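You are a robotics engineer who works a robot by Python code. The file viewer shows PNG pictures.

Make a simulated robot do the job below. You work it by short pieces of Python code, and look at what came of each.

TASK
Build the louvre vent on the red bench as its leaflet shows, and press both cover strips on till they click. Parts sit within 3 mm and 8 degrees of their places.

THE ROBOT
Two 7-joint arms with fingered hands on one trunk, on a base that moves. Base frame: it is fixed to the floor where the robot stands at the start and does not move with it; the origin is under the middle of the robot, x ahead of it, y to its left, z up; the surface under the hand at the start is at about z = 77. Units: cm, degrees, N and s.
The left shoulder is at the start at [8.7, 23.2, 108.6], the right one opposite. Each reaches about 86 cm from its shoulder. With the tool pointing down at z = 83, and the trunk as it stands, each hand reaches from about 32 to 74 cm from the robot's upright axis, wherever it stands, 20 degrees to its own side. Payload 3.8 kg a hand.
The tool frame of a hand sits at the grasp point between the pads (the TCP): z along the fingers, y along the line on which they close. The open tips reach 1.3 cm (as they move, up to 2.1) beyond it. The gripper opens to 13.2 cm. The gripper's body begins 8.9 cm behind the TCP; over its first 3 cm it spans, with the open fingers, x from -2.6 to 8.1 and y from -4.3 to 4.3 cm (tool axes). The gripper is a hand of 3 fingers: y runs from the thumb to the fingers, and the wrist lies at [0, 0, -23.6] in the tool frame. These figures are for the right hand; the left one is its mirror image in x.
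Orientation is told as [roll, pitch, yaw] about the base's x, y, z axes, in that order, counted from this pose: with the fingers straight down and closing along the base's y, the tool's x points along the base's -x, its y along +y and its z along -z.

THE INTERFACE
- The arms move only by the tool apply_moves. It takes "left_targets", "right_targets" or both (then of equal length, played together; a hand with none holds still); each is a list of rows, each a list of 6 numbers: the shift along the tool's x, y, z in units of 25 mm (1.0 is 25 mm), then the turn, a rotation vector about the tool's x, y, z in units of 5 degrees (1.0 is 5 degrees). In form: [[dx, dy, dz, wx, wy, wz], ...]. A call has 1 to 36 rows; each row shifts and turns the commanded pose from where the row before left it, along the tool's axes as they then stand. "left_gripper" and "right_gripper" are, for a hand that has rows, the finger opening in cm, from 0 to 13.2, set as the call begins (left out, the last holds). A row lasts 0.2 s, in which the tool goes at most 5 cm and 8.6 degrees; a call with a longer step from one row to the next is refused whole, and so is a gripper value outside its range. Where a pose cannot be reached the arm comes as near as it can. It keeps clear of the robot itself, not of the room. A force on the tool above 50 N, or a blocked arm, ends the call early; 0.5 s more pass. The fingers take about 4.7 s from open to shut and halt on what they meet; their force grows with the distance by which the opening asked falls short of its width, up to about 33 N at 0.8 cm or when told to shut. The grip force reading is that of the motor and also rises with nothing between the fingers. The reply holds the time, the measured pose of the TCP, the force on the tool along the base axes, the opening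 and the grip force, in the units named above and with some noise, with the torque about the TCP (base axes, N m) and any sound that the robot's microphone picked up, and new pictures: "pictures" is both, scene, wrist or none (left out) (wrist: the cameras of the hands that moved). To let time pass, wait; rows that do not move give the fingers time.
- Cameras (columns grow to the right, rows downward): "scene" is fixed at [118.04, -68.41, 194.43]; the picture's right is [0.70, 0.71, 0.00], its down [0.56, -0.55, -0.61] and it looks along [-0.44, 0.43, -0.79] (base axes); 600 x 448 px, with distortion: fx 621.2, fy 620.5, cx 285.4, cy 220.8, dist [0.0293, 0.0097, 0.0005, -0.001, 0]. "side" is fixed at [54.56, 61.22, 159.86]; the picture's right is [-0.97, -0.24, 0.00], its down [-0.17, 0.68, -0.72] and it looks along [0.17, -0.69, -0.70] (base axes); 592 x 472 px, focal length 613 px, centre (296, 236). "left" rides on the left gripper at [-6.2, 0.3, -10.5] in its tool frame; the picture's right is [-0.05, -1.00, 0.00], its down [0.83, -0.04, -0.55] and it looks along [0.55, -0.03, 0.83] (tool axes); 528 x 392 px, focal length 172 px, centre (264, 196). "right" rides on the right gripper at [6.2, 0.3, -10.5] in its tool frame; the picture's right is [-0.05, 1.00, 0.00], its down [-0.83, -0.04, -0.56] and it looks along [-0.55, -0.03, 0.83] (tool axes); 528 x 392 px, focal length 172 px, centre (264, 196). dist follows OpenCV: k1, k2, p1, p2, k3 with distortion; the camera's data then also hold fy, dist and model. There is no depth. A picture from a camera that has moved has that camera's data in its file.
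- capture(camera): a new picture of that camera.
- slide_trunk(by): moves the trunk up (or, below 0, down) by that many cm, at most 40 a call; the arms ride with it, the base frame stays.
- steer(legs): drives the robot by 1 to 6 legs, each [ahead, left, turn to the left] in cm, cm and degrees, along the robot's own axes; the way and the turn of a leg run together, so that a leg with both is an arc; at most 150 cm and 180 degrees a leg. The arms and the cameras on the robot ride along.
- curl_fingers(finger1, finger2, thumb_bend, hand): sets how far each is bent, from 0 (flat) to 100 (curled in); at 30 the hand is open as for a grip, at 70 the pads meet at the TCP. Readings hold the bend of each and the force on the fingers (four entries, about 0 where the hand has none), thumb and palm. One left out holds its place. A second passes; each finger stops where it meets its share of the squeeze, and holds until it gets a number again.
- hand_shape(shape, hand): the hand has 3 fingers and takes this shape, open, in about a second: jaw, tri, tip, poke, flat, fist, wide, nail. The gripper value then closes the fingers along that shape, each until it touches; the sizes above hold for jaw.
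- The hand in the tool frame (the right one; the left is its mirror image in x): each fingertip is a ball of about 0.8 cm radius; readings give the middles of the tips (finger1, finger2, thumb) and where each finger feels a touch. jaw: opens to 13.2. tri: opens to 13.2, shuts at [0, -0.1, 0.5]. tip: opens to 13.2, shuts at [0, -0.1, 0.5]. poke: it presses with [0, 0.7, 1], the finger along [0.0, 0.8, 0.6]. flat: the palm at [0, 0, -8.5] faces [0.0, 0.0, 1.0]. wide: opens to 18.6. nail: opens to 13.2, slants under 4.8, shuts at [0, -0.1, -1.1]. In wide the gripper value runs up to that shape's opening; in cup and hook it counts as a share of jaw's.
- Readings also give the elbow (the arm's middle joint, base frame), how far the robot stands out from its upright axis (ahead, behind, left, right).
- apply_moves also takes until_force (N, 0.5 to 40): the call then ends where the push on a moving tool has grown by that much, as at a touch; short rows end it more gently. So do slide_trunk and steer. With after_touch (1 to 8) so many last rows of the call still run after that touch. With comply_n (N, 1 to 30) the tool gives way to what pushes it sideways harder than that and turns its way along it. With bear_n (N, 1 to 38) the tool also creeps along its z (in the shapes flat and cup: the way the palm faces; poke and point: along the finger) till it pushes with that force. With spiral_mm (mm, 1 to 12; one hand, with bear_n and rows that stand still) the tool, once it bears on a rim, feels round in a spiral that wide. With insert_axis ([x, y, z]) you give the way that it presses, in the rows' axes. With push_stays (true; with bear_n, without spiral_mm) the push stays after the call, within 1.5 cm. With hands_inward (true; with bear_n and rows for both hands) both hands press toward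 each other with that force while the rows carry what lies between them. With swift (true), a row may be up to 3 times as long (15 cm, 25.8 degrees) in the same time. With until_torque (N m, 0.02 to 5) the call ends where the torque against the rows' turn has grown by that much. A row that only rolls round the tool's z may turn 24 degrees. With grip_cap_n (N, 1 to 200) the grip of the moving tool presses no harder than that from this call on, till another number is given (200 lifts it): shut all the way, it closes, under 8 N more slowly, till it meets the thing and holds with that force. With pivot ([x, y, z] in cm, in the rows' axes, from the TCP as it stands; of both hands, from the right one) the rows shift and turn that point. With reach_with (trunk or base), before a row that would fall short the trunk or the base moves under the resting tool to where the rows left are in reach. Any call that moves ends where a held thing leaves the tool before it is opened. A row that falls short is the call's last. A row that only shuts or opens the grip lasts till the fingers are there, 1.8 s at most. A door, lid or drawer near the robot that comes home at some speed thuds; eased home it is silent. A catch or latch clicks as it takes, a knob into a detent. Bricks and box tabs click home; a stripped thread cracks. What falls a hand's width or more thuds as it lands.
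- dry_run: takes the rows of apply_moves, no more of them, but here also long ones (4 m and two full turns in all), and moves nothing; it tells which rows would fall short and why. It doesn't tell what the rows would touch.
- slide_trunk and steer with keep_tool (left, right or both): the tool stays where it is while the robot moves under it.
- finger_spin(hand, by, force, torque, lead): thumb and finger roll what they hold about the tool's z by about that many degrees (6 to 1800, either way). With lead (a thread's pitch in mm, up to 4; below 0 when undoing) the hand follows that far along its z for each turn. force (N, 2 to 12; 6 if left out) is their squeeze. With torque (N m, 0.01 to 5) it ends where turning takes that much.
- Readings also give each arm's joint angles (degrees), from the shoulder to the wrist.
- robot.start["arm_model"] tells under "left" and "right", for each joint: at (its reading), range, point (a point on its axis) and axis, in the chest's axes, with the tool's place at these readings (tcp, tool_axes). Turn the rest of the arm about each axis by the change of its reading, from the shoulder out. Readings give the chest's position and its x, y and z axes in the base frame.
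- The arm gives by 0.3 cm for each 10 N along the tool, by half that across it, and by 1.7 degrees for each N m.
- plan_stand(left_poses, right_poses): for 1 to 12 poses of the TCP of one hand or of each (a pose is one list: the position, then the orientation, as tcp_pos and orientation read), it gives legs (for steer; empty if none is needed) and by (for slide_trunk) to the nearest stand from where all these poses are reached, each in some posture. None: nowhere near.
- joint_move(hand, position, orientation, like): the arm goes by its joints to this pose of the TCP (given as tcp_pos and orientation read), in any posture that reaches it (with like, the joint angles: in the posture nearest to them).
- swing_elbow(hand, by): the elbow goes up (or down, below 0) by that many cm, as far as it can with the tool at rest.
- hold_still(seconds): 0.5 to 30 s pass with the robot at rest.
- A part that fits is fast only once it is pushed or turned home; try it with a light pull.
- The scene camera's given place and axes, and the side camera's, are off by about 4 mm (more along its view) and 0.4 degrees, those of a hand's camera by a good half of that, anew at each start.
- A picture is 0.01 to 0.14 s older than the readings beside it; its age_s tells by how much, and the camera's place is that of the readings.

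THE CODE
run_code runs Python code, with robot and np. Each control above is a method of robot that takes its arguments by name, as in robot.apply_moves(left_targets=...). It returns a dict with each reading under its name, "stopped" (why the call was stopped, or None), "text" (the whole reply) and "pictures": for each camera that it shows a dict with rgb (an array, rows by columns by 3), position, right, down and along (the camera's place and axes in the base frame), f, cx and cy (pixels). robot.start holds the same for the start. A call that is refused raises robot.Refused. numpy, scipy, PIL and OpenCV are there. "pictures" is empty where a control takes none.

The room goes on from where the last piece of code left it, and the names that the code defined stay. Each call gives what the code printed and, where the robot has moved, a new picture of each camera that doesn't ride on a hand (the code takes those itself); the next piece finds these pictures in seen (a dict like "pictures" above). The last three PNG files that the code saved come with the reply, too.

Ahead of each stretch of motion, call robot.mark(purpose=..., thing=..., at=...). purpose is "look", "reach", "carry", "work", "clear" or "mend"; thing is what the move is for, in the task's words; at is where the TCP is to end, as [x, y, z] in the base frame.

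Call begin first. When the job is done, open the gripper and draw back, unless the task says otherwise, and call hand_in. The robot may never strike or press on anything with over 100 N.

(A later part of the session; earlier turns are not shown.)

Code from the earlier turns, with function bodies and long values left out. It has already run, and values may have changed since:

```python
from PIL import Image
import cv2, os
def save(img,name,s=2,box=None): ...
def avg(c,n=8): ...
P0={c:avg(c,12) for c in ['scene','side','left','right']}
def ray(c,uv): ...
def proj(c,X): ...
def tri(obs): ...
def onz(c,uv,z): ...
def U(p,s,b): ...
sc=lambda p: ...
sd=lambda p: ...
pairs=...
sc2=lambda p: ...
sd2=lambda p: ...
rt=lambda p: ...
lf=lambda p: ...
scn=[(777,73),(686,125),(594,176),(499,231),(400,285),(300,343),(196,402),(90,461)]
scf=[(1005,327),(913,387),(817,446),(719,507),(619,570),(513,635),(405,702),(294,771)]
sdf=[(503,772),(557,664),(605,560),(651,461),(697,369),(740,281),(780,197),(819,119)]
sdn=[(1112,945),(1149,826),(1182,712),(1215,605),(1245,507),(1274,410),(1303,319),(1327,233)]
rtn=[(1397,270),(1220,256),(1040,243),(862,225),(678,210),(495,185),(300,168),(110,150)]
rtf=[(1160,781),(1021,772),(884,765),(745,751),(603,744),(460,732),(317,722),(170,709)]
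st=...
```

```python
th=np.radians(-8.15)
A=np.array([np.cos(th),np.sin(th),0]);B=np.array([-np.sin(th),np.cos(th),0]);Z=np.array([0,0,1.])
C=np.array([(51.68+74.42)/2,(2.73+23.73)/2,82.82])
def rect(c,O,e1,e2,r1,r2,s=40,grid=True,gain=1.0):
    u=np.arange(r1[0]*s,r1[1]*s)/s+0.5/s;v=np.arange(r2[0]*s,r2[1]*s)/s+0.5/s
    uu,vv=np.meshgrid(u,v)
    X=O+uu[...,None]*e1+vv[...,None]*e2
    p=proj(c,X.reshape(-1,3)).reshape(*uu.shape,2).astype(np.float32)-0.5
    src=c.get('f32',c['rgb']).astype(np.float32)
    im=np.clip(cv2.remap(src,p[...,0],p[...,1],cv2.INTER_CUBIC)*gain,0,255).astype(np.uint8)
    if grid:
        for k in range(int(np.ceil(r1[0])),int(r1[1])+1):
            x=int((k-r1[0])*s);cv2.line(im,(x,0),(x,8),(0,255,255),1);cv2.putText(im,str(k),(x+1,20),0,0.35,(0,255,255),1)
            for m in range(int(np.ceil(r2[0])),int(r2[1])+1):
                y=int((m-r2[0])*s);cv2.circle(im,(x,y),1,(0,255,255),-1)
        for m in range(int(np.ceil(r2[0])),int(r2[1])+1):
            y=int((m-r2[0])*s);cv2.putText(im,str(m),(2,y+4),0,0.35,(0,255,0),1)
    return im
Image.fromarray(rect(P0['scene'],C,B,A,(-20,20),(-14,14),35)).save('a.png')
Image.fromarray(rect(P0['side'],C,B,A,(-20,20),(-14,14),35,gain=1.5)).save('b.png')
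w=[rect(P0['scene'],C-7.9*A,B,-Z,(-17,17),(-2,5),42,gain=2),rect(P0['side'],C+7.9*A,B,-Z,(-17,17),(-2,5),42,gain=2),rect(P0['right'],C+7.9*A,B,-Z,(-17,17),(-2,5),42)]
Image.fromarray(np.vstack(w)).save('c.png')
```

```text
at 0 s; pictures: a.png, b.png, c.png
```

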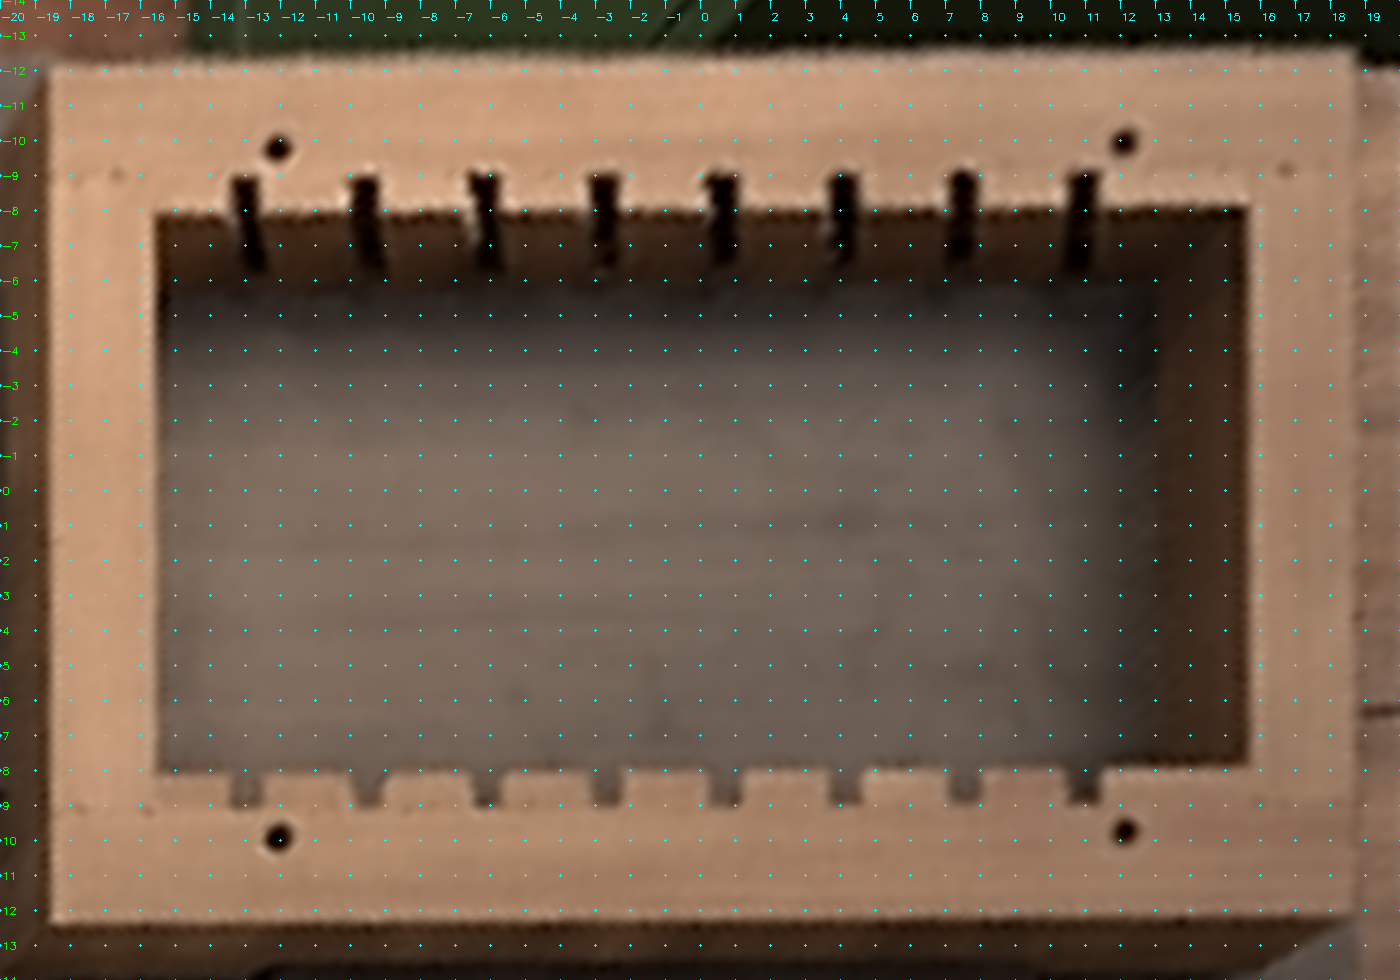

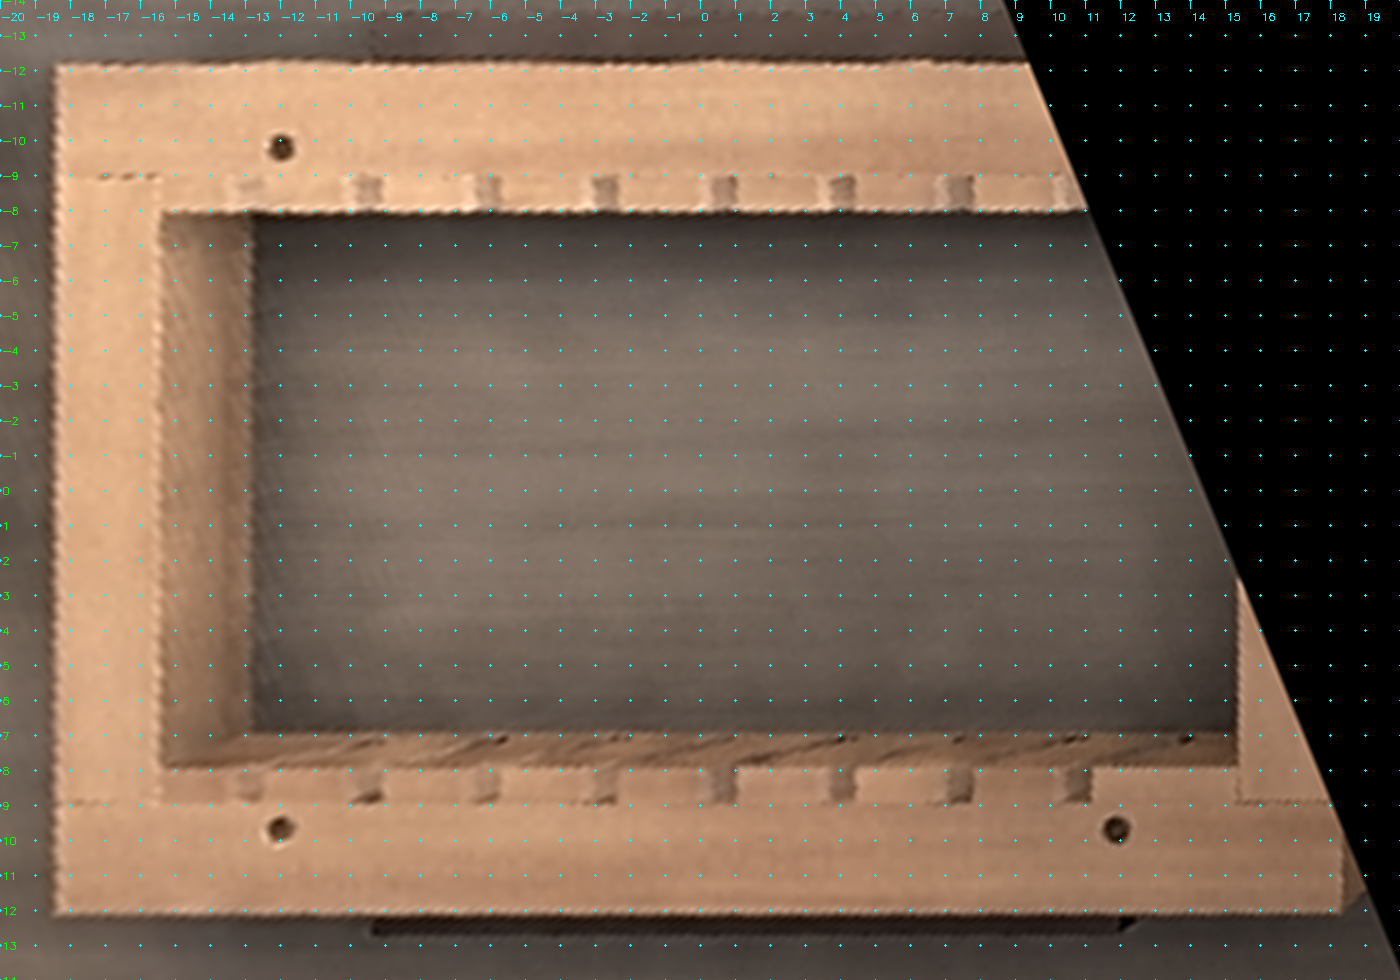

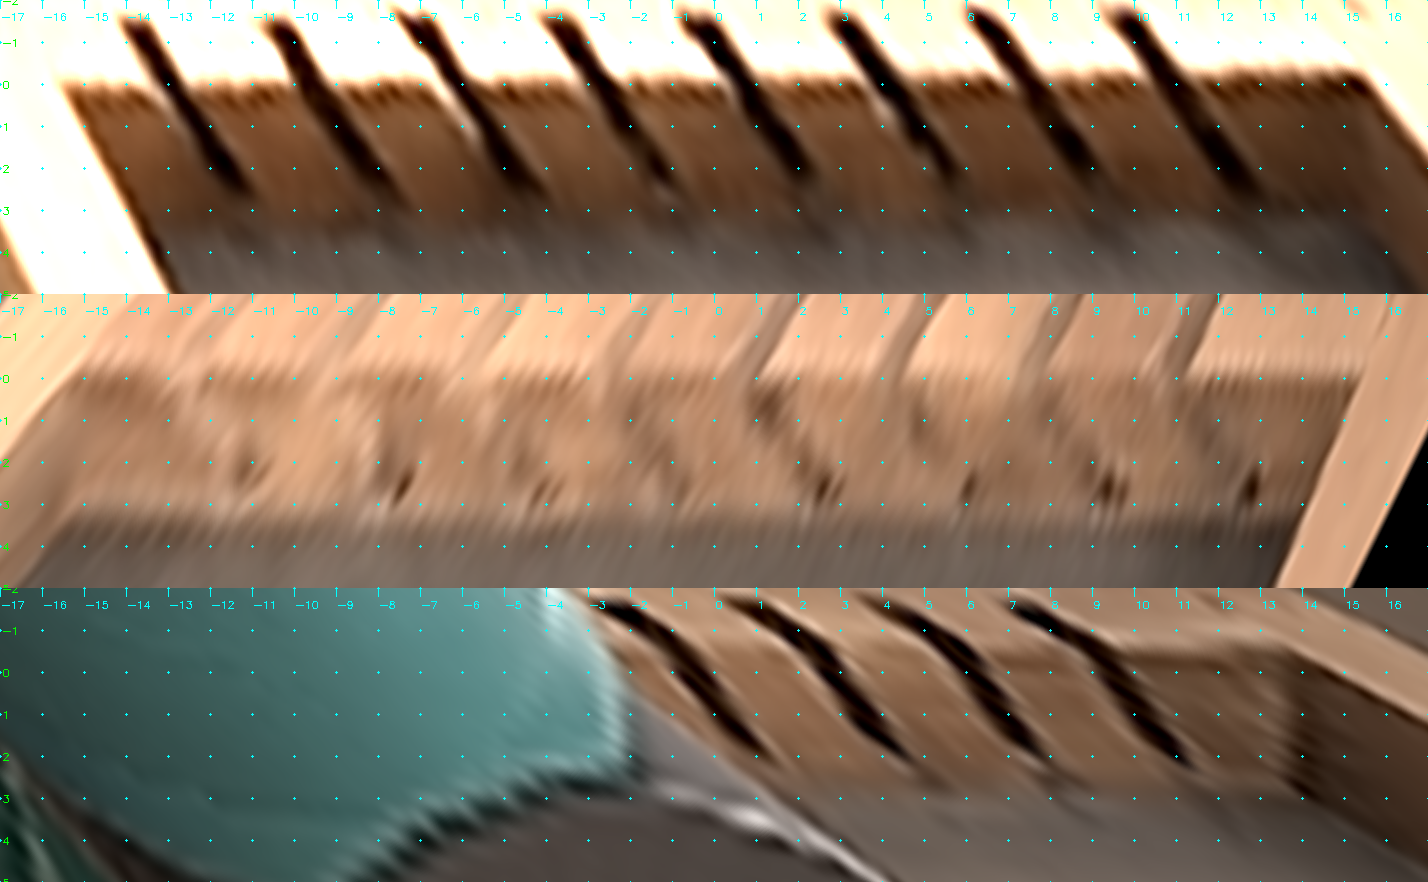

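```python
from scipy.spatial.transform import Rotation as Rot
Y=-8.15
poses=[[55.1,-12.1,82.3,0,0,Y],[50.2,-46.7,82.3,0,0,Y],list(C+10.9*B)+[35,0,Y],list(C-13*B)+[35,0,Y],list(C+7*B+6*Z)+[35,0,Y]]
print(robot.plan_stand(right_poses=poses)['text'])
for yy in (90,-90):
    ps=[[67,-31.4,81.5,0,0,Y+yy],[73.7,-32.4,81.5,0,0,Y+yy],list(C+9.8*A+Z)+[0,0,Y+yy],list(C-9.8*A+Z)+[0,0,Y+yy]]
    print(yy,robot.plan_stand(right_poses=poses+ps)['text'])
    print(yy,robot.plan_stand(right_poses=poses+ps+[list(C+9.8*A+12*B+2*Z)+[0,0,Y+yy]])['text'])
for i in range(4):
    r=robot.capture(camera='right');p=r['pictures']['right'];print(p['position'],p['along'].round(4).tolist(),r.keys())
# leaflet plane
print(tri([(P0['scene'],(593,183)),(P0['right'],(1025/2,738/2))]))
L1=tri([(P0['scene'],(437,296)),(P0['side'],(151,129))]);L2=tri([(P0['scene'],(365,308)),(P0['side'],(245,268))]);print(L1,L2)
up=L1[0]-L2[0];up-=B*(up@B);h=np.linalg.norm(up);up/=h;print(up,h,(L2[0]-C)@A)
Image.fromarray(rect(P0['side'],L1[0],-B,-up,(-44,1),(-1,h+1),32,grid=False,gain=1.5)).save('a.png')
```

```text
legs: [[15.0, 7.5, 0.0]]
by: 0.0
90 legs: [[15.0, 15.0, 0.0], [0.0, 0.0, 15.0]]
by: -10.0
90 legs: [[15.0, 15.0, 0.0], [0.0, 0.0, 30.0]]
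by: 0.0
-90 legs: [[15.0, 15.0, 0.0], [0.0, 0.0, 15.0]]
by: -10.0
-90 legs: [[15.0, 15.0, 0.0], [0.0, 0.0, 30.0]]
by: 0.0
[ 36.14 -33.66 116.22] [0.5551, -0.0291, -0.8312] dict_keys(['stopped', 'text', 'taken', 'pictures'])
[ 36.14 -33.66 116.22] [0.5551, -0.0291, -0.8312] dict_keys(['stopped', 'text', 'taken', 'pictures'])
[ 36.14 -33.66 116.22] [0.5551, -0.0291, -0.8312] dict_keys(['stopped', 'text', 'taken', 'pictures'])
[ 36.14 -33.66 116.22] [0.5551, -0.0291, -0.8312] dict_keys(['stopped', 'text', 'taken', 'pictures'])
(array([103.06,  29.23, 104.05]), [0.29, 0.29])
(array([ 97.02, -12.15, 103.92]), [0.26, 0.26]) (array([82.11, -9.43, 78.16]), [0.27, 0.27])
[ 0.5  -0.07  0.86] 29.88334468614685 22.077883681861852
at 0 s; pictures: scene, side, a.png
```

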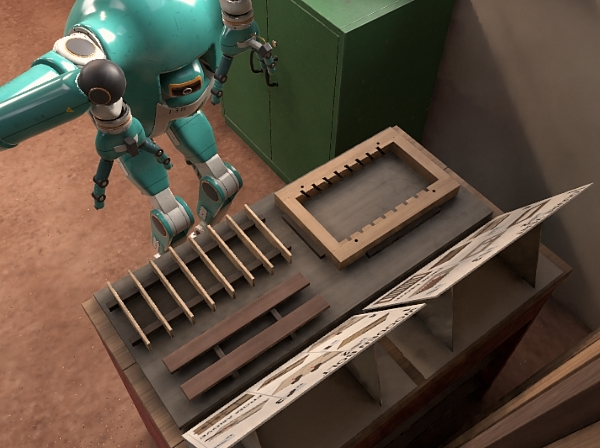

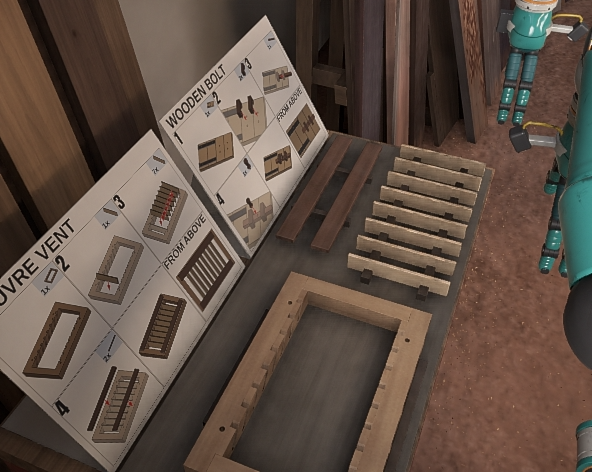

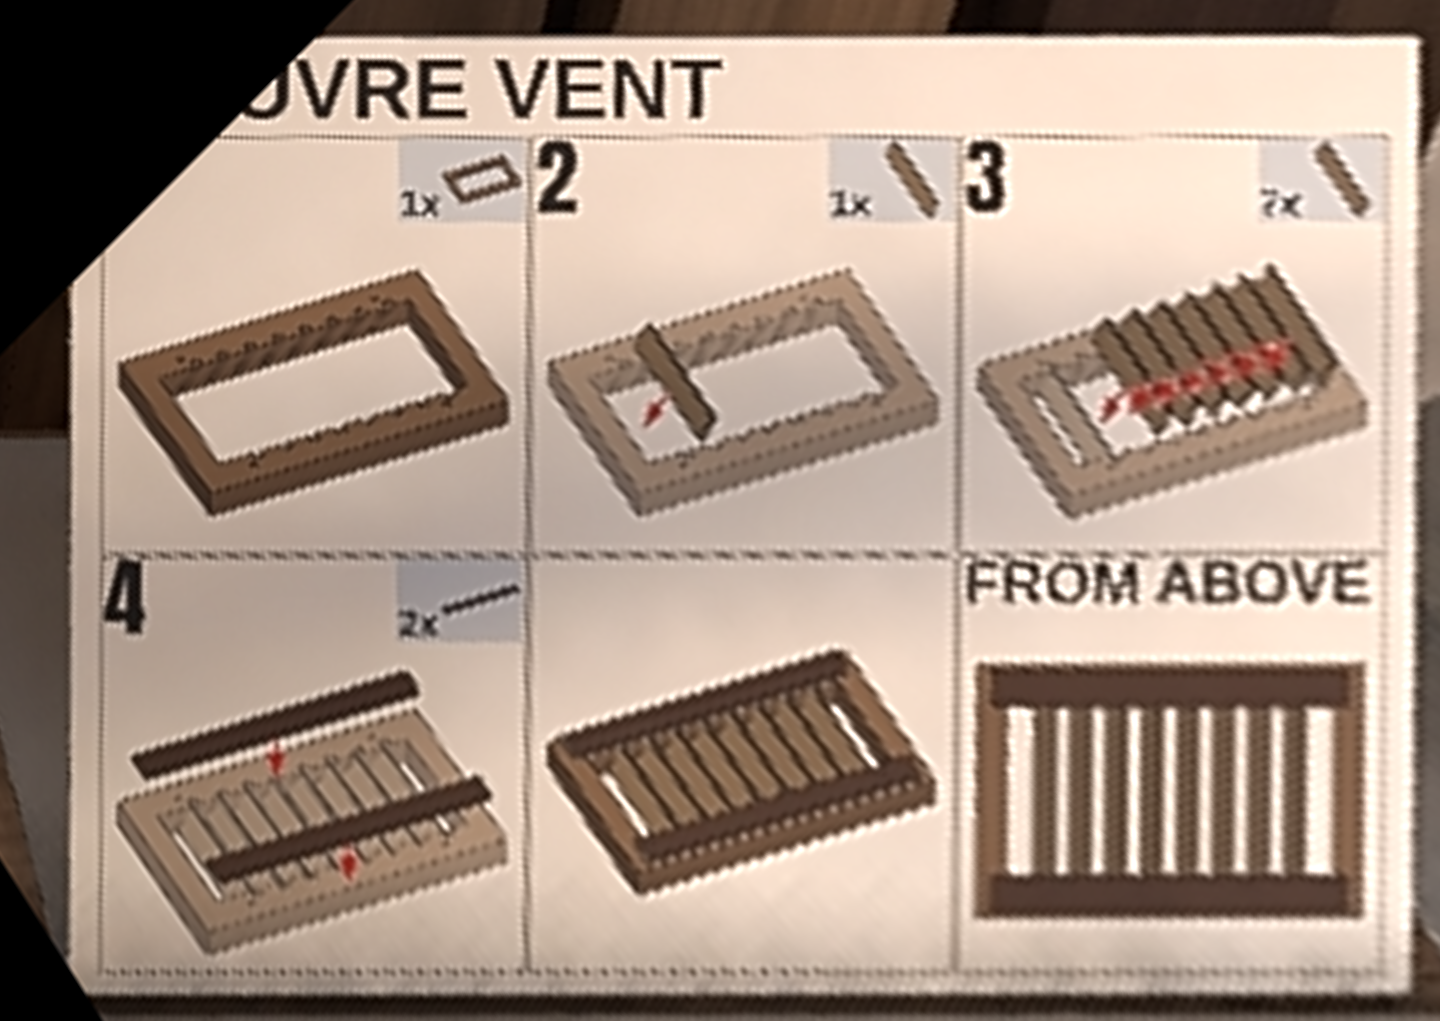

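```python
print('cab top corner',tri([(P0['scene'],(345,33)),(P0['left'],(11,192))]), onz(P0['left'],(185,113),0), onz(P0['scene'],(224,118),0))
print('feet',onz(P0['left'],(245,140),0),onz(P0['left'],(275,141),0), 'knee',tri([(P0['scene'],(215,175)),(P0['left'],(236,166))]))
print('crate',onz(P0['left'],(184,99),0),onz(P0['left'],(108,90),0))
from scipy.optimize import least_squares
AM=robot.start['arm_model']
R0=np.diag([-1.,1,-1])
def Rof(o): return Rot.from_euler('xyz',o,degrees=True).as_matrix()@R0
def oof(R): return Rot.from_matrix(R@R0.T).as_euler('xyz',degrees=True)
def fk(h,q,cp,cR):
    m=AM[h];R=np.eye(3);t=np.zeros(3);pts=[]
    for i in range(7):
        p=np.array(m['point'][i]);ax=np.array(m['axis'][i]);ax=ax/np.linalg.norm(ax)
        pts.append(cp+cR@(R@p+t))
        Ri=cv2.Rodrigues(ax*np.radians(q[i]-m['at'][i]))[0]
        t=R@(p-Ri@p)+t;R=R@Ri
    return cp+cR@(R@np.array(m['tcp'])+t),cR@R@np.array(m['tool_axes']).T,pts
cp0=np.array(robot.start['chest position']);cR0=np.array(robot.start['chest axes']).T
print(fk('right',AM['right']['at'],cp0,cR0))
def ik(h,p,o,cp,cR,q0=None):
    m=AM[h];lo,hi=np.array(m['range']).T;Rt=Rof(o)
    q0=np.clip(np.array(m['at']) if q0 is None else q0,lo+1,hi-1)
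    def f(q):
        P,R,_=fk(h,q,cp,cR)
        return np.r_[P-p,Rot.from_matrix(R@Rt.T).as_rotvec()*30,(q-q0)*0.001]
    s=least_squares(f,q0,bounds=(lo,hi));return s.x,np.linalg.norm(s.fun[:6]),fk(h,s.x,cp,cR)[2][3]
allp=poses+[[67,-31.4,81.5,0,0,Y+90],[73.7,-32.4,81.5,0,0,Y+90],list(C+9.8*A+Z)+[0,0,Y+90],list(C-9.8*A+Z)+[0,0,Y+90],[73.7,-32.4,81.5,0,0,Y-90],list(C+9.8*A+Z)+[0,0,Y-90],list(C-9.8*A+Z)+[0,0,Y-90],list(C+9.8*A+12*B+2*Z)+[0,0,Y+90]]
for base in [(15,7.5,0),(18,10,0)]:
    Rz=Rot.from_euler('z',base[2],degrees=True).as_matrix();cp=Rz@cp0+[base[0],base[1],0];cR=Rz@cR0
    print(base)
    for p in allp:
        q,e,el=ik('right',np.array(p[:3]),p[3:],cp,cR);print(np.array(p).round(0),q.round(0),round(e,2),el.round(0))
```

```text
cab top corner (array([22.03, 50.03, 87.52]), [0.3, 0.3]) [24.55 47.42  0.  ] [-51.6   59.69   0.  ]
feet [ 9.91 10.23  0.  ] [ 10.33 -10.09   0.  ] knee (array([11.8 ,  8.2 , 50.63]), [1.84, 1.84])
crate [32.23 46.48  0.  ] [34.51 89.87  0.  ]
(array([ 42.19, -34.16, 105.65]), array([[-1., -0., -0.],
       [-0.,  1.,  0.],
       [ 0.,  0., -1.]]), [array([  5.9 , -17.41, 106.21]), array([  8.77, -23.56, 107.47]), array([ 12.16, -32.4 , 109.46]), array([ 22.32, -51.82, 115.58]), array([ 29.82, -47.67, 120.68]), array([ 42.19, -34.16, 129.28]), array([ 42.2 , -34.16, 123.78])])
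(15, 7.5, 0)
[ 55. -12.  82.   0.   0.  -8.] [ 86.  73. -54. 130.  87. -93.  -6.] 0.0 [ 45. -40. 104.]
[ 50. -47.  82.   0.   0.  -8.] [ 84. 123. -82. 110. 107. -63. -76.] 0.0 [ 23. -46. 119.]
[65. 24. 83. 35.  0. -8.] [ 94.  26. -57.  91.  71. -68.  -3.] 0.0 [ 54. -18.  97.]
[61.  0. 83. 35.  0. -8.] [ 75.  65. -46. 120.  88. -64. -17.] 0.0 [ 45. -39.  99.]
[64. 20. 89. 35.  0. -8.] [ 98.  34. -53.  99.  78. -72.  -1.] 0.0 [ 55. -21. 100.]
[ 67. -31.  82.   0.   0.  82.] [  81.   85.  -55.   95.   91.  -86. -141.] 0.0 [ 40. -44. 107.]
[ 74. -32.  82.   0.   0.  82.] [  89.   75.  -58.   75.   88.  -89. -150.] 0.0 [ 45. -41. 106.]
[73. 12. 84.  0.  0. 82.] [ 113.   24.  -69.   62.   85.  -93. -110.] 0.0 [ 56. -13. 106.]
[53. 15. 84.  0.  0. 82.] [109.  26. -68. 105.  85. -97. -71.] 0.0 [ 56. -15. 104.]
[ 74. -32.  82.   0.   0. -98.] [ 88.  74. -56.  75.  88. -89.  30.] 0.0 [ 45. -41. 106.]
[ 73.  12.  84.   0.   0. -98.] [111.  23. -64.  62.  80. -96.  69.] 0.0 [ 56. -13. 105.]
[ 53.  15.  84.   0.   0. -98.] [ 103.   24.  -62.  105.   80. -103.  108.] 0.0 [ 55. -15. 101.]
[74. 24. 85.  0.  0. 82.] [ 126.   -6.  -85.   11.  102.  -87. -128.] 1.58 [ 49.   4. 108.]
(18, 10, 0)
[ 55. -12.  82.   0.   0.  -8.] [ 82.  80. -52. 136.  88. -90.  -6.] 0.0 [ 45. -40. 106.]
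[ 50. -47.  82.   0.   0.  -8.] [ 88. 127. -89. 110. 108. -62. -83.] 0.0 [ 24. -44. 119.]
[65. 24. 83. 35.  0. -8.] [ 90.  30. -55. 102.  69. -71.   1.] 0.0 [ 56. -18.  95.]
[61.  0. 83. 35.  0. -8.] [ 71.  72. -44. 126.  89. -61. -16.] 0.0 [ 45. -39. 100.]
[64. 20. 89. 35.  0. -8.] [ 94.  38. -51. 109.  77. -74.   4.] 0.0 [ 57. -21.  99.]
[ 67. -31.  82.   0.   0.  82.] [  77.   92.  -55.  100.   94.  -82. -143.] 0.0 [ 40. -43. 109.]
[ 74. -32.  82.   0.   0.  82.] [  84.   81.  -56.   82.   90.  -87. -151.] 0.0 [ 45. -40. 107.]
[73. 12. 84.  0.  0. 82.] [ 110.   31.  -68.   76.   85.  -94. -103.] 0.0 [ 59. -15. 106.]
[53. 15. 84.  0.  0. 82.] [107.  29. -67. 114.  85. -98. -65.] 0.0 [ 59. -15. 104.]
[ 74. -32.  82.   0.   0. -98.] [ 84.  81. -56.  82.  90. -87.  29.] 0.0 [ 45. -40. 107.]
[ 73.  12.  84.   0.   0. -98.] [107.  29. -62.  76.  80. -98.  76.] 0.0 [ 59. -14. 104.]
[ 53.  15.  84.   0.   0. -98.] [ 101.   27.  -62.  114.   82. -104.  114.] 0.0 [ 58. -14. 100.]
[74. 24. 85.  0.  0. 82.] [ 120.    6.  -70.   39.   86.  -92. -114.] 0.0 [ 56.  -0. 108.]
at 0 s; pictures: none, as the robot has not moved
```

```python
from scipy.spatial.transform import Slerp
LOG=[]
last=dict(robot.start)
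def upd(r,show=True,h='right'):
    global last
    for k,v in r.items():
        if k!='pictures': last[k]=v
    LOG.append({k:v for k,v in r.items() if k!='pictures'})
    if show:
        print('t',r.get('time_s'),'stop',r.get('stopped'),*[f"{k}={r.get(h+'_'+k)}" for k in ['tcp_pos','orientation','wrist_force','ft_torque','grip_width','grip_force']])
        extra={k:v for k,v in r.items() if k not in robot.start}
        if extra: print('   ',extra)
    return r
def pose(h): return np.array(last[h+'_tcp_pos'],float),Rof(last[h+'_orientation'])
def to_rows(p,R,seq):
    rows=[]
    for q,S in seq:
        rows.append([float(x) for x in np.r_[R.T@(q-p)/2.5,np.degrees(Rot.from_matrix(R.T@S).as_rotvec())/5]]);p,R=q,S
    return rows
def ease(n,ramp=0.3):
    t=(np.arange(n*20)+.5)/(n*20);v=np.minimum(1,np.minimum(t,1-t)/ramp+0.08);s=np.cumsum(v);s/=s[-1];return s[19::20]
def bez(pts,s):
    pts=[np.array(p,float) for p in pts]
    while len(pts)>1: pts=[a*(1-s)+b*s for a,b in zip(pts,pts[1:])]
    return pts[0]
def curve(pts,Ra,Rb,n,r0=0.,r1=1.,ramp=0.3):
    ss=np.linspace(0,1,400);Q=np.array([bez(pts,s) for s in ss]);L=np.r_[0,np.cumsum(np.linalg.norm(np.diff(Q,axis=0),axis=1))]
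    L=L/L[-1] if L[-1]>1e-6 else ss
    sl=Slerp([0,1],Rot.from_matrix([Ra,Rb]));out=[]
    for e in ease(n,ramp):
        u=float(np.clip((e-r0)/(r1-r0),0,1))
        out.append((bez(pts,np.interp(e,L,ss)),sl(u).as_matrix()))
    return out
robot.mark(purpose='reach',thing='first slat',at=[55.1,-12.1,87.0])
r=upd(robot.steer(legs=[[17,9,0]]))
print(r['text'])
p,R=pose('right');pl,Rl=pose('left')
tg=np.array([55.1,-12.1,87.0])
rr=to_rows(p,R,curve([p,tg+8*Z,tg],R,Rof([0,0,Y]),18))
lr=to_rows(pl,Rl,curve([pl,[60,35,103],[54,57,97]],Rl,Rof([0,0,20]),18))
print(robot.dry_run(left_targets=lr,right_targets=rr)['text'])
```

```text
t 1.9 stop None tcp_pos=[59.41, -24.95, 105.62] orientation=[0.0, 0.0, 0.1] wrist_force=[0.6, 0.9, 0.3] ft_torque=[-0.02, -0.01, 0.01] grip_width=13.17 grip_force=0.2
time_s: 1.9
left_tcp_pos: [54.24, 7.76, 107.17]
left_orientation: [0.0, 0.0, 0.1]
left_wrist_force: [0.1, -0.1, -0.1]
left_ft_torque: [0.0, 0.01, 0.02]
left_grip_width: 13.18
left_grip_force: 0.0
left_shape: jaw
left_bend: [30.0, 30.0, 30.0]
left_finger forces: [0.0, 0.0, 0.1, 0.0, 0.0, 0.1]
left_fingertips: [[-1.21, 7.37, 0.47], [1.19, 7.39, 0.45], [-0.05, -7.53, 0.43]]
left_joint angles: [138.8, 43.3, -65.0, 102.2, -61.0, 102.0, 5.6]
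left_elbow: [54.2, 36.84, 123.22]
right_tcp_pos: [59.41, -24.95, 105.62]
right_orientation: [0.0, 0.0, 0.1]
right_wrist_force: [0.6, 0.9, 0.3]
right_ft_torque: [-0.02, -0.01, 0.01]
right_grip_width: 13.17
right_grip_force: 0.2
right_shape: jaw
right_bend: [30.0, 30.0, 30.0]
right_finger forces: [0.1, 0.0, 0.1, 0.0, 0.0, 0.1]
right_fingertips: [[1.3, 7.4, 0.48], [-1.21, 7.42, 0.56], [-0.09, -7.53, 0.43]]
right_joint angles: [104.4, 94.1, -41.6, 108.0, 112.9, -115.2, -42.5]
right_elbow: [39.51, -42.93, 115.61]
trunk travel left (down, up): [-37.2, 11.0]
robot x, y, heading: [17.0, 9.34, 0.2]
stands out: [47.5, 28.0, 33.3, 58.6]
chest position: [21.21, 9.07, 107.14]
chest axes: [[0.8901, 0.0015, -0.4557], [-0.0019, 1.0, -0.0003], [0.4557, 0.0011, 0.8901]]
every row is in reach
left fingertips at the last pose, as now bent (base frame): [[52.5, 64.3, 96.4], [50.2, 63.5, 96.4], [56.5, 49.9, 96.5]]
right fingertips at the last pose, as now bent (base frame): [[54.8, -4.7, 86.5], [57.2, -5.0, 86.5], [53.9, -19.6, 86.6]]
at 2 s; pictures: scene, side
```

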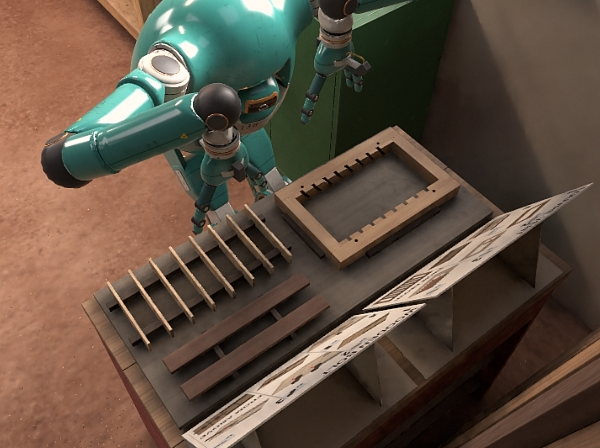

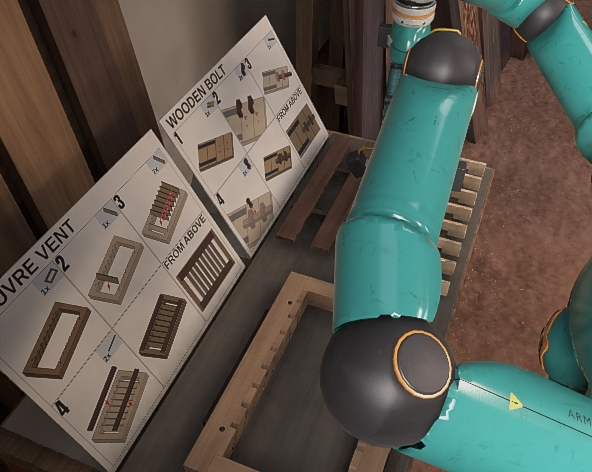

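```python
P1={c:avg(c,10) for c in ['left','right']}
for c in P1: print(c,{k:(v.tolist() if hasattr(v,'tolist') else v) for k,v in P1[c].items() if k not in('rgb','f32')})
save(P1['left']['rgb'],'a.png',3)
save(P1['right']['rgb'],'b.png',3)
```

```text
left {'position': [60.49, 8.1, 117.38], 'right': [0.0547, -0.9985, 0.0004], 'down': [-0.8301, -0.0452, 0.5558], 'along': [-0.5549, -0.0308, -0.8314], 'f': 171.6, 'cx': 264.0, 'cy': 196.0, 'age_s': 0.045}
right {'position': [53.37, -24.66, 116.13], 'right': [0.0508, 0.9988, -0.0018], 'down': [0.8317, -0.0414, 0.5537], 'along': [0.5529, -0.0296, -0.8327], 'f': 171.6, 'cx': 264.0, 'cy': 196.0, 'age_s': 0.023}
at 2 s; pictures: a.png, b.png
```

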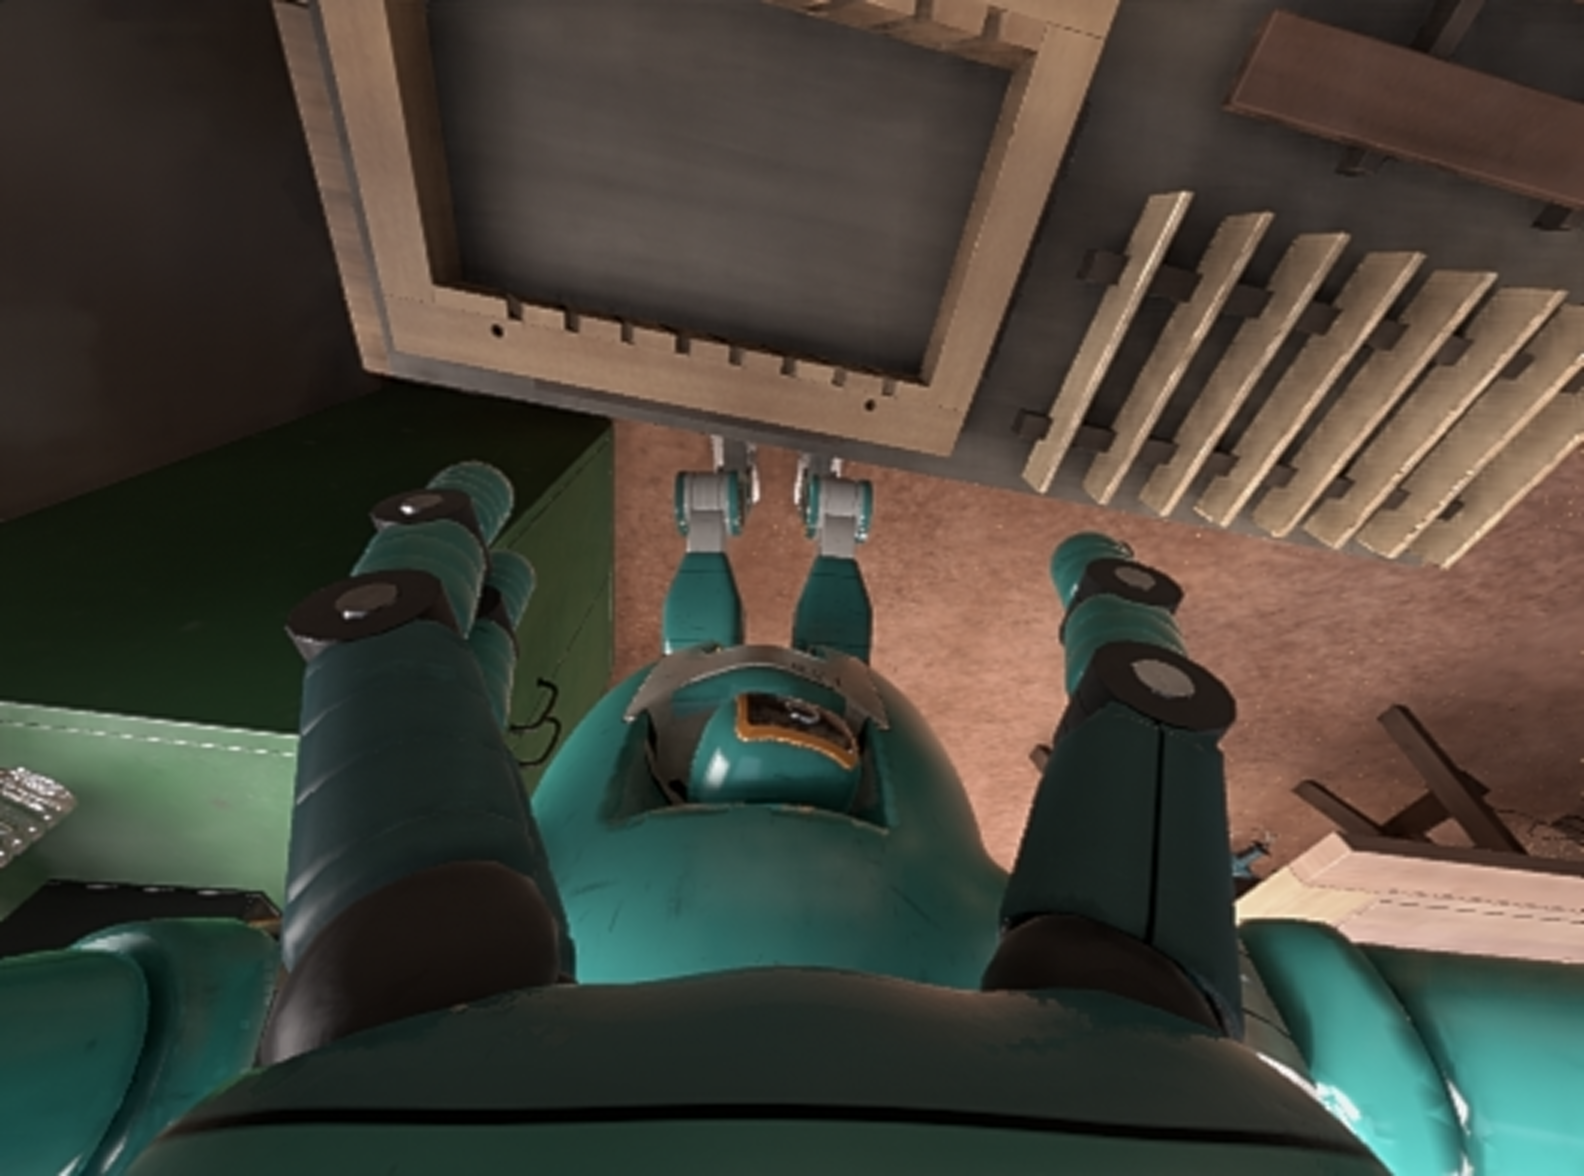

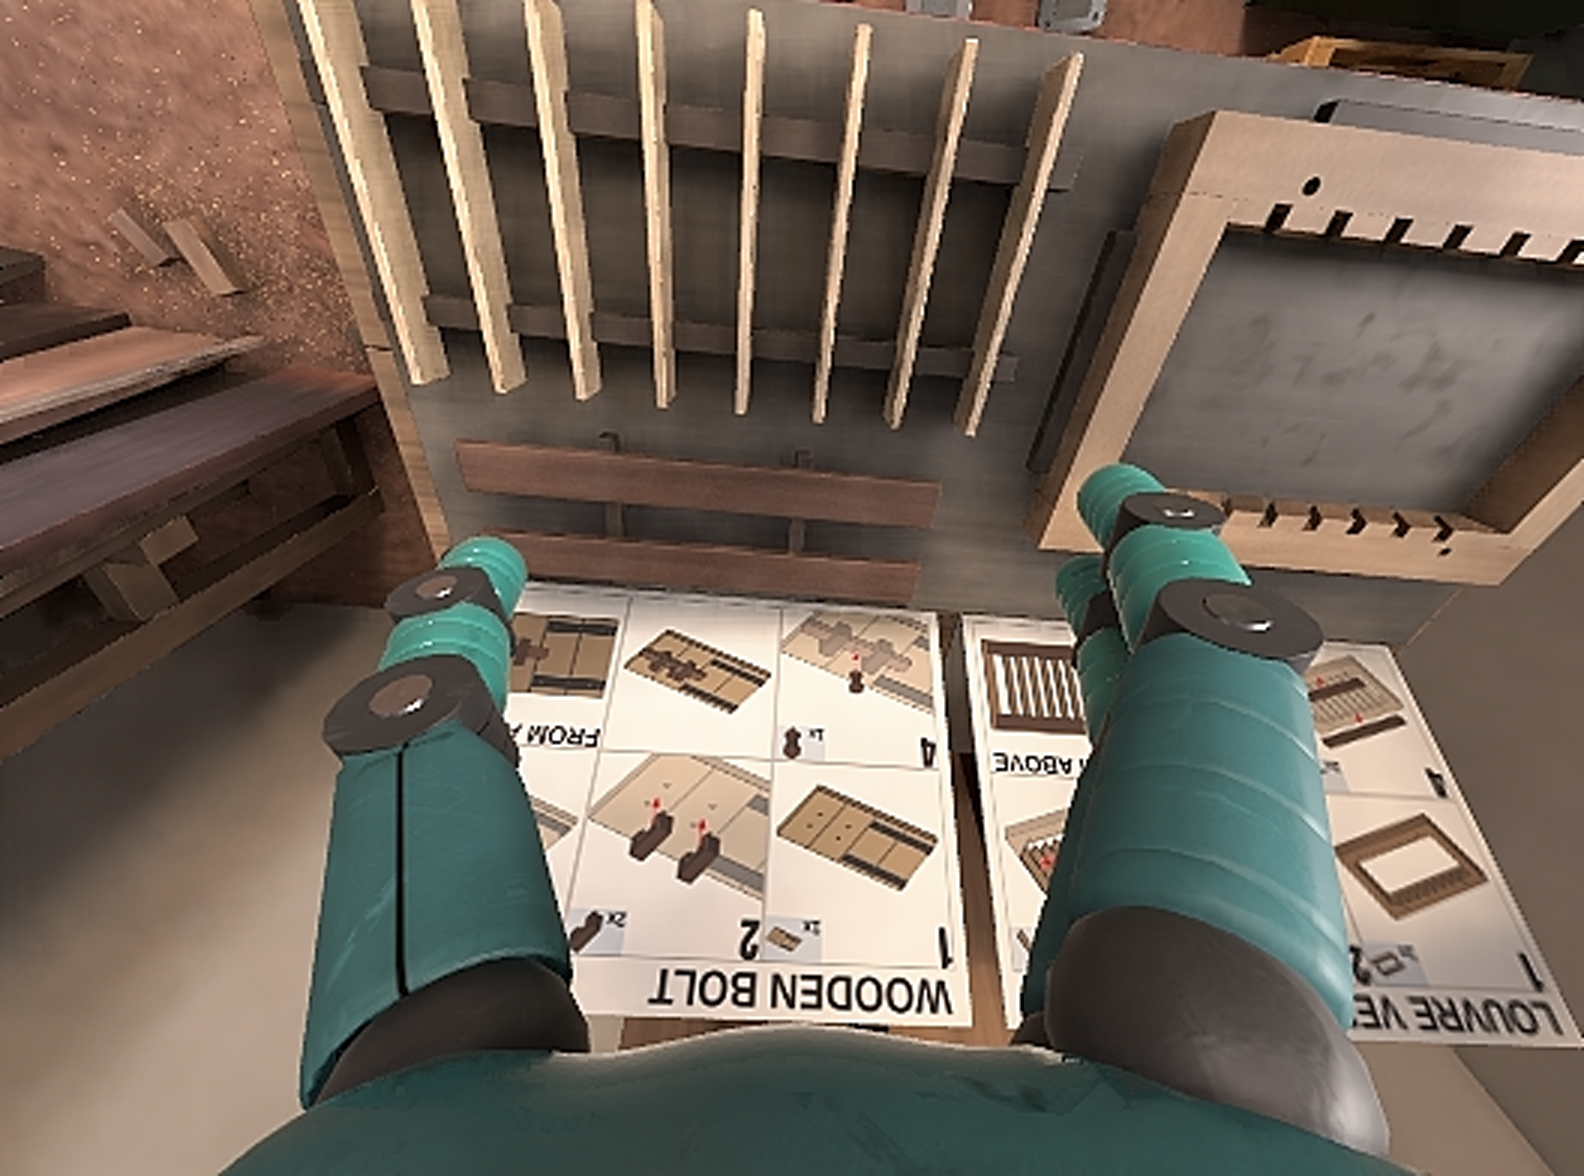

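```python
CMD={'right':(np.array([59.42,-24.97,105.62]),Rof([0,0,0.1])),'left':(np.array([54.25,7.77,107.1]),Rof([0,0,0.1]))}
def go(right=None,left=None,show=True,**kw):
    a={}
    if right is not None: a['right_targets']=to_rows(*CMD['right'],right)
    if left is not None: a['left_targets']=to_rows(*CMD['left'],left)
    r=robot.apply_moves(**a,**kw)
    upd(r,show,'right' if right is not None else 'left')
    for h,s in (('right',right),('left',left)):
        if s is None: continue
        CMD[h]=s[-1] if (r['stopped'] is None and 'bear_n' not in kw and 'comply_n' not in kw) else pose(h)
        if show: print('   ',h,'meas-target',(pose(h)[0]-s[-1][0]).round(2),(np.array(last[h+'_orientation'])-oof(s[-1][1])).round(2))
    return r
def to(h,p,o,n,via=(),**kw):
    p0,Ra=CMD[h];return curve([p0,*via,p],Ra,Rof(o) if np.ndim(o)==1 else o,n,**kw)
tg=np.array([55.1,-12.15,87.0])
robot.mark(purpose='reach',thing='first slat',at=tg.tolist())
r=go(right=to('right',tg,[0,0,Y],20,via=[tg+8*Z]),left=to('left',[54,57,97],[0,0,20],20,via=[[60,35,103]]),right_gripper=3.0)
print(r['text'])
def snap(c='right',n=8):
    q=avg(c,n);q['cmd']=CMD[c] if c in CMD else None;q['read']=dict(last);return q
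V=[snap()]
save(V[-1]['rgb'],'a.png',3)
```

```text
t 6.3 stop None tcp_pos=[54.97, -12.2, 86.94] orientation=[-0.1, 0.2, -7.9] wrist_force=[0.0, 0.1, -0.1] ft_torque=[0.02, -0.04, -0.02] grip_width=2.85 grip_force=0.1
    {"left joints allow a turn about the tool's z of": [120.0, -220.0], "right joints allow a turn about the tool's z of": [170.0, -160.0]}
    right meas-target [-0.13 -0.05 -0.06] [-0.1   0.2   0.25]
    left meas-target [-0.18  0.    0.04] [0. 0. 0.]
time_s: 6.3
left_tcp_pos: [53.82, 57.0, 97.04]
left_orientation: [0.0, 0.0, 20.0]
left_wrist_force: [0.3, 0.8, 0.2]
left_ft_torque: [0.0, -0.02, 0.02]
left_grip_width: 13.18
left_grip_force: 0.0
left_shape: jaw
left_bend: [30.0, 30.0, 30.0]
left_finger forces: [0.0, 0.1, 0.0, 0.0, 0.0, 0.0]
left_fingertips: [[-1.21, 7.37, 0.47], [1.19, 7.39, 0.45], [-0.05, -7.53, 0.43]]
left_joint angles: [107.5, 122.0, -72.4, 112.5, -69.5, 93.3, -52.5]
left_elbow: [24.84, 63.34, 117.92]
right_tcp_pos: [54.97, -12.2, 86.94]
right_orientation: [-0.1, 0.2, -7.9]
right_wrist_force: [0.0, 0.1, -0.1]
right_ft_torque: [0.02, -0.04, -0.02]
right_grip_width: 2.85
right_grip_force: 0.1
right_shape: jaw
right_bend: [61.0, 61.0, 61.0]
right_finger forces: [0.0, 0.0, 0.1, 0.1, 0.0, 0.1]
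right_fingertips: [[1.21, 2.25, 0.6], [-1.2, 2.29, 0.55], [-0.02, -2.36, 0.38]]
right_joint angles: [94.9, 81.5, -57.4, 134.4, 97.0, -91.0, -5.9]
right_elbow: [44.89, -40.32, 109.75]
left joints allow a turn about the tool's z of: [120.0, -220.0]
right joints allow a turn about the tool's z of: [170.0, -160.0]
trunk travel left (down, up): [-37.2, 11.0]
robot x, y, heading: [17.04, 9.36, 0.2]
stands out: [45.4, 28.0, 61.3, 55.8]
chest position: [21.24, 9.01, 107.11]
chest axes: [[0.8909, 0.0016, -0.4543], [-0.0018, 1.0, 0.0], [0.4543, 0.0008, 0.8909]]
at 6 s; pictures: scene, side, a.png
```

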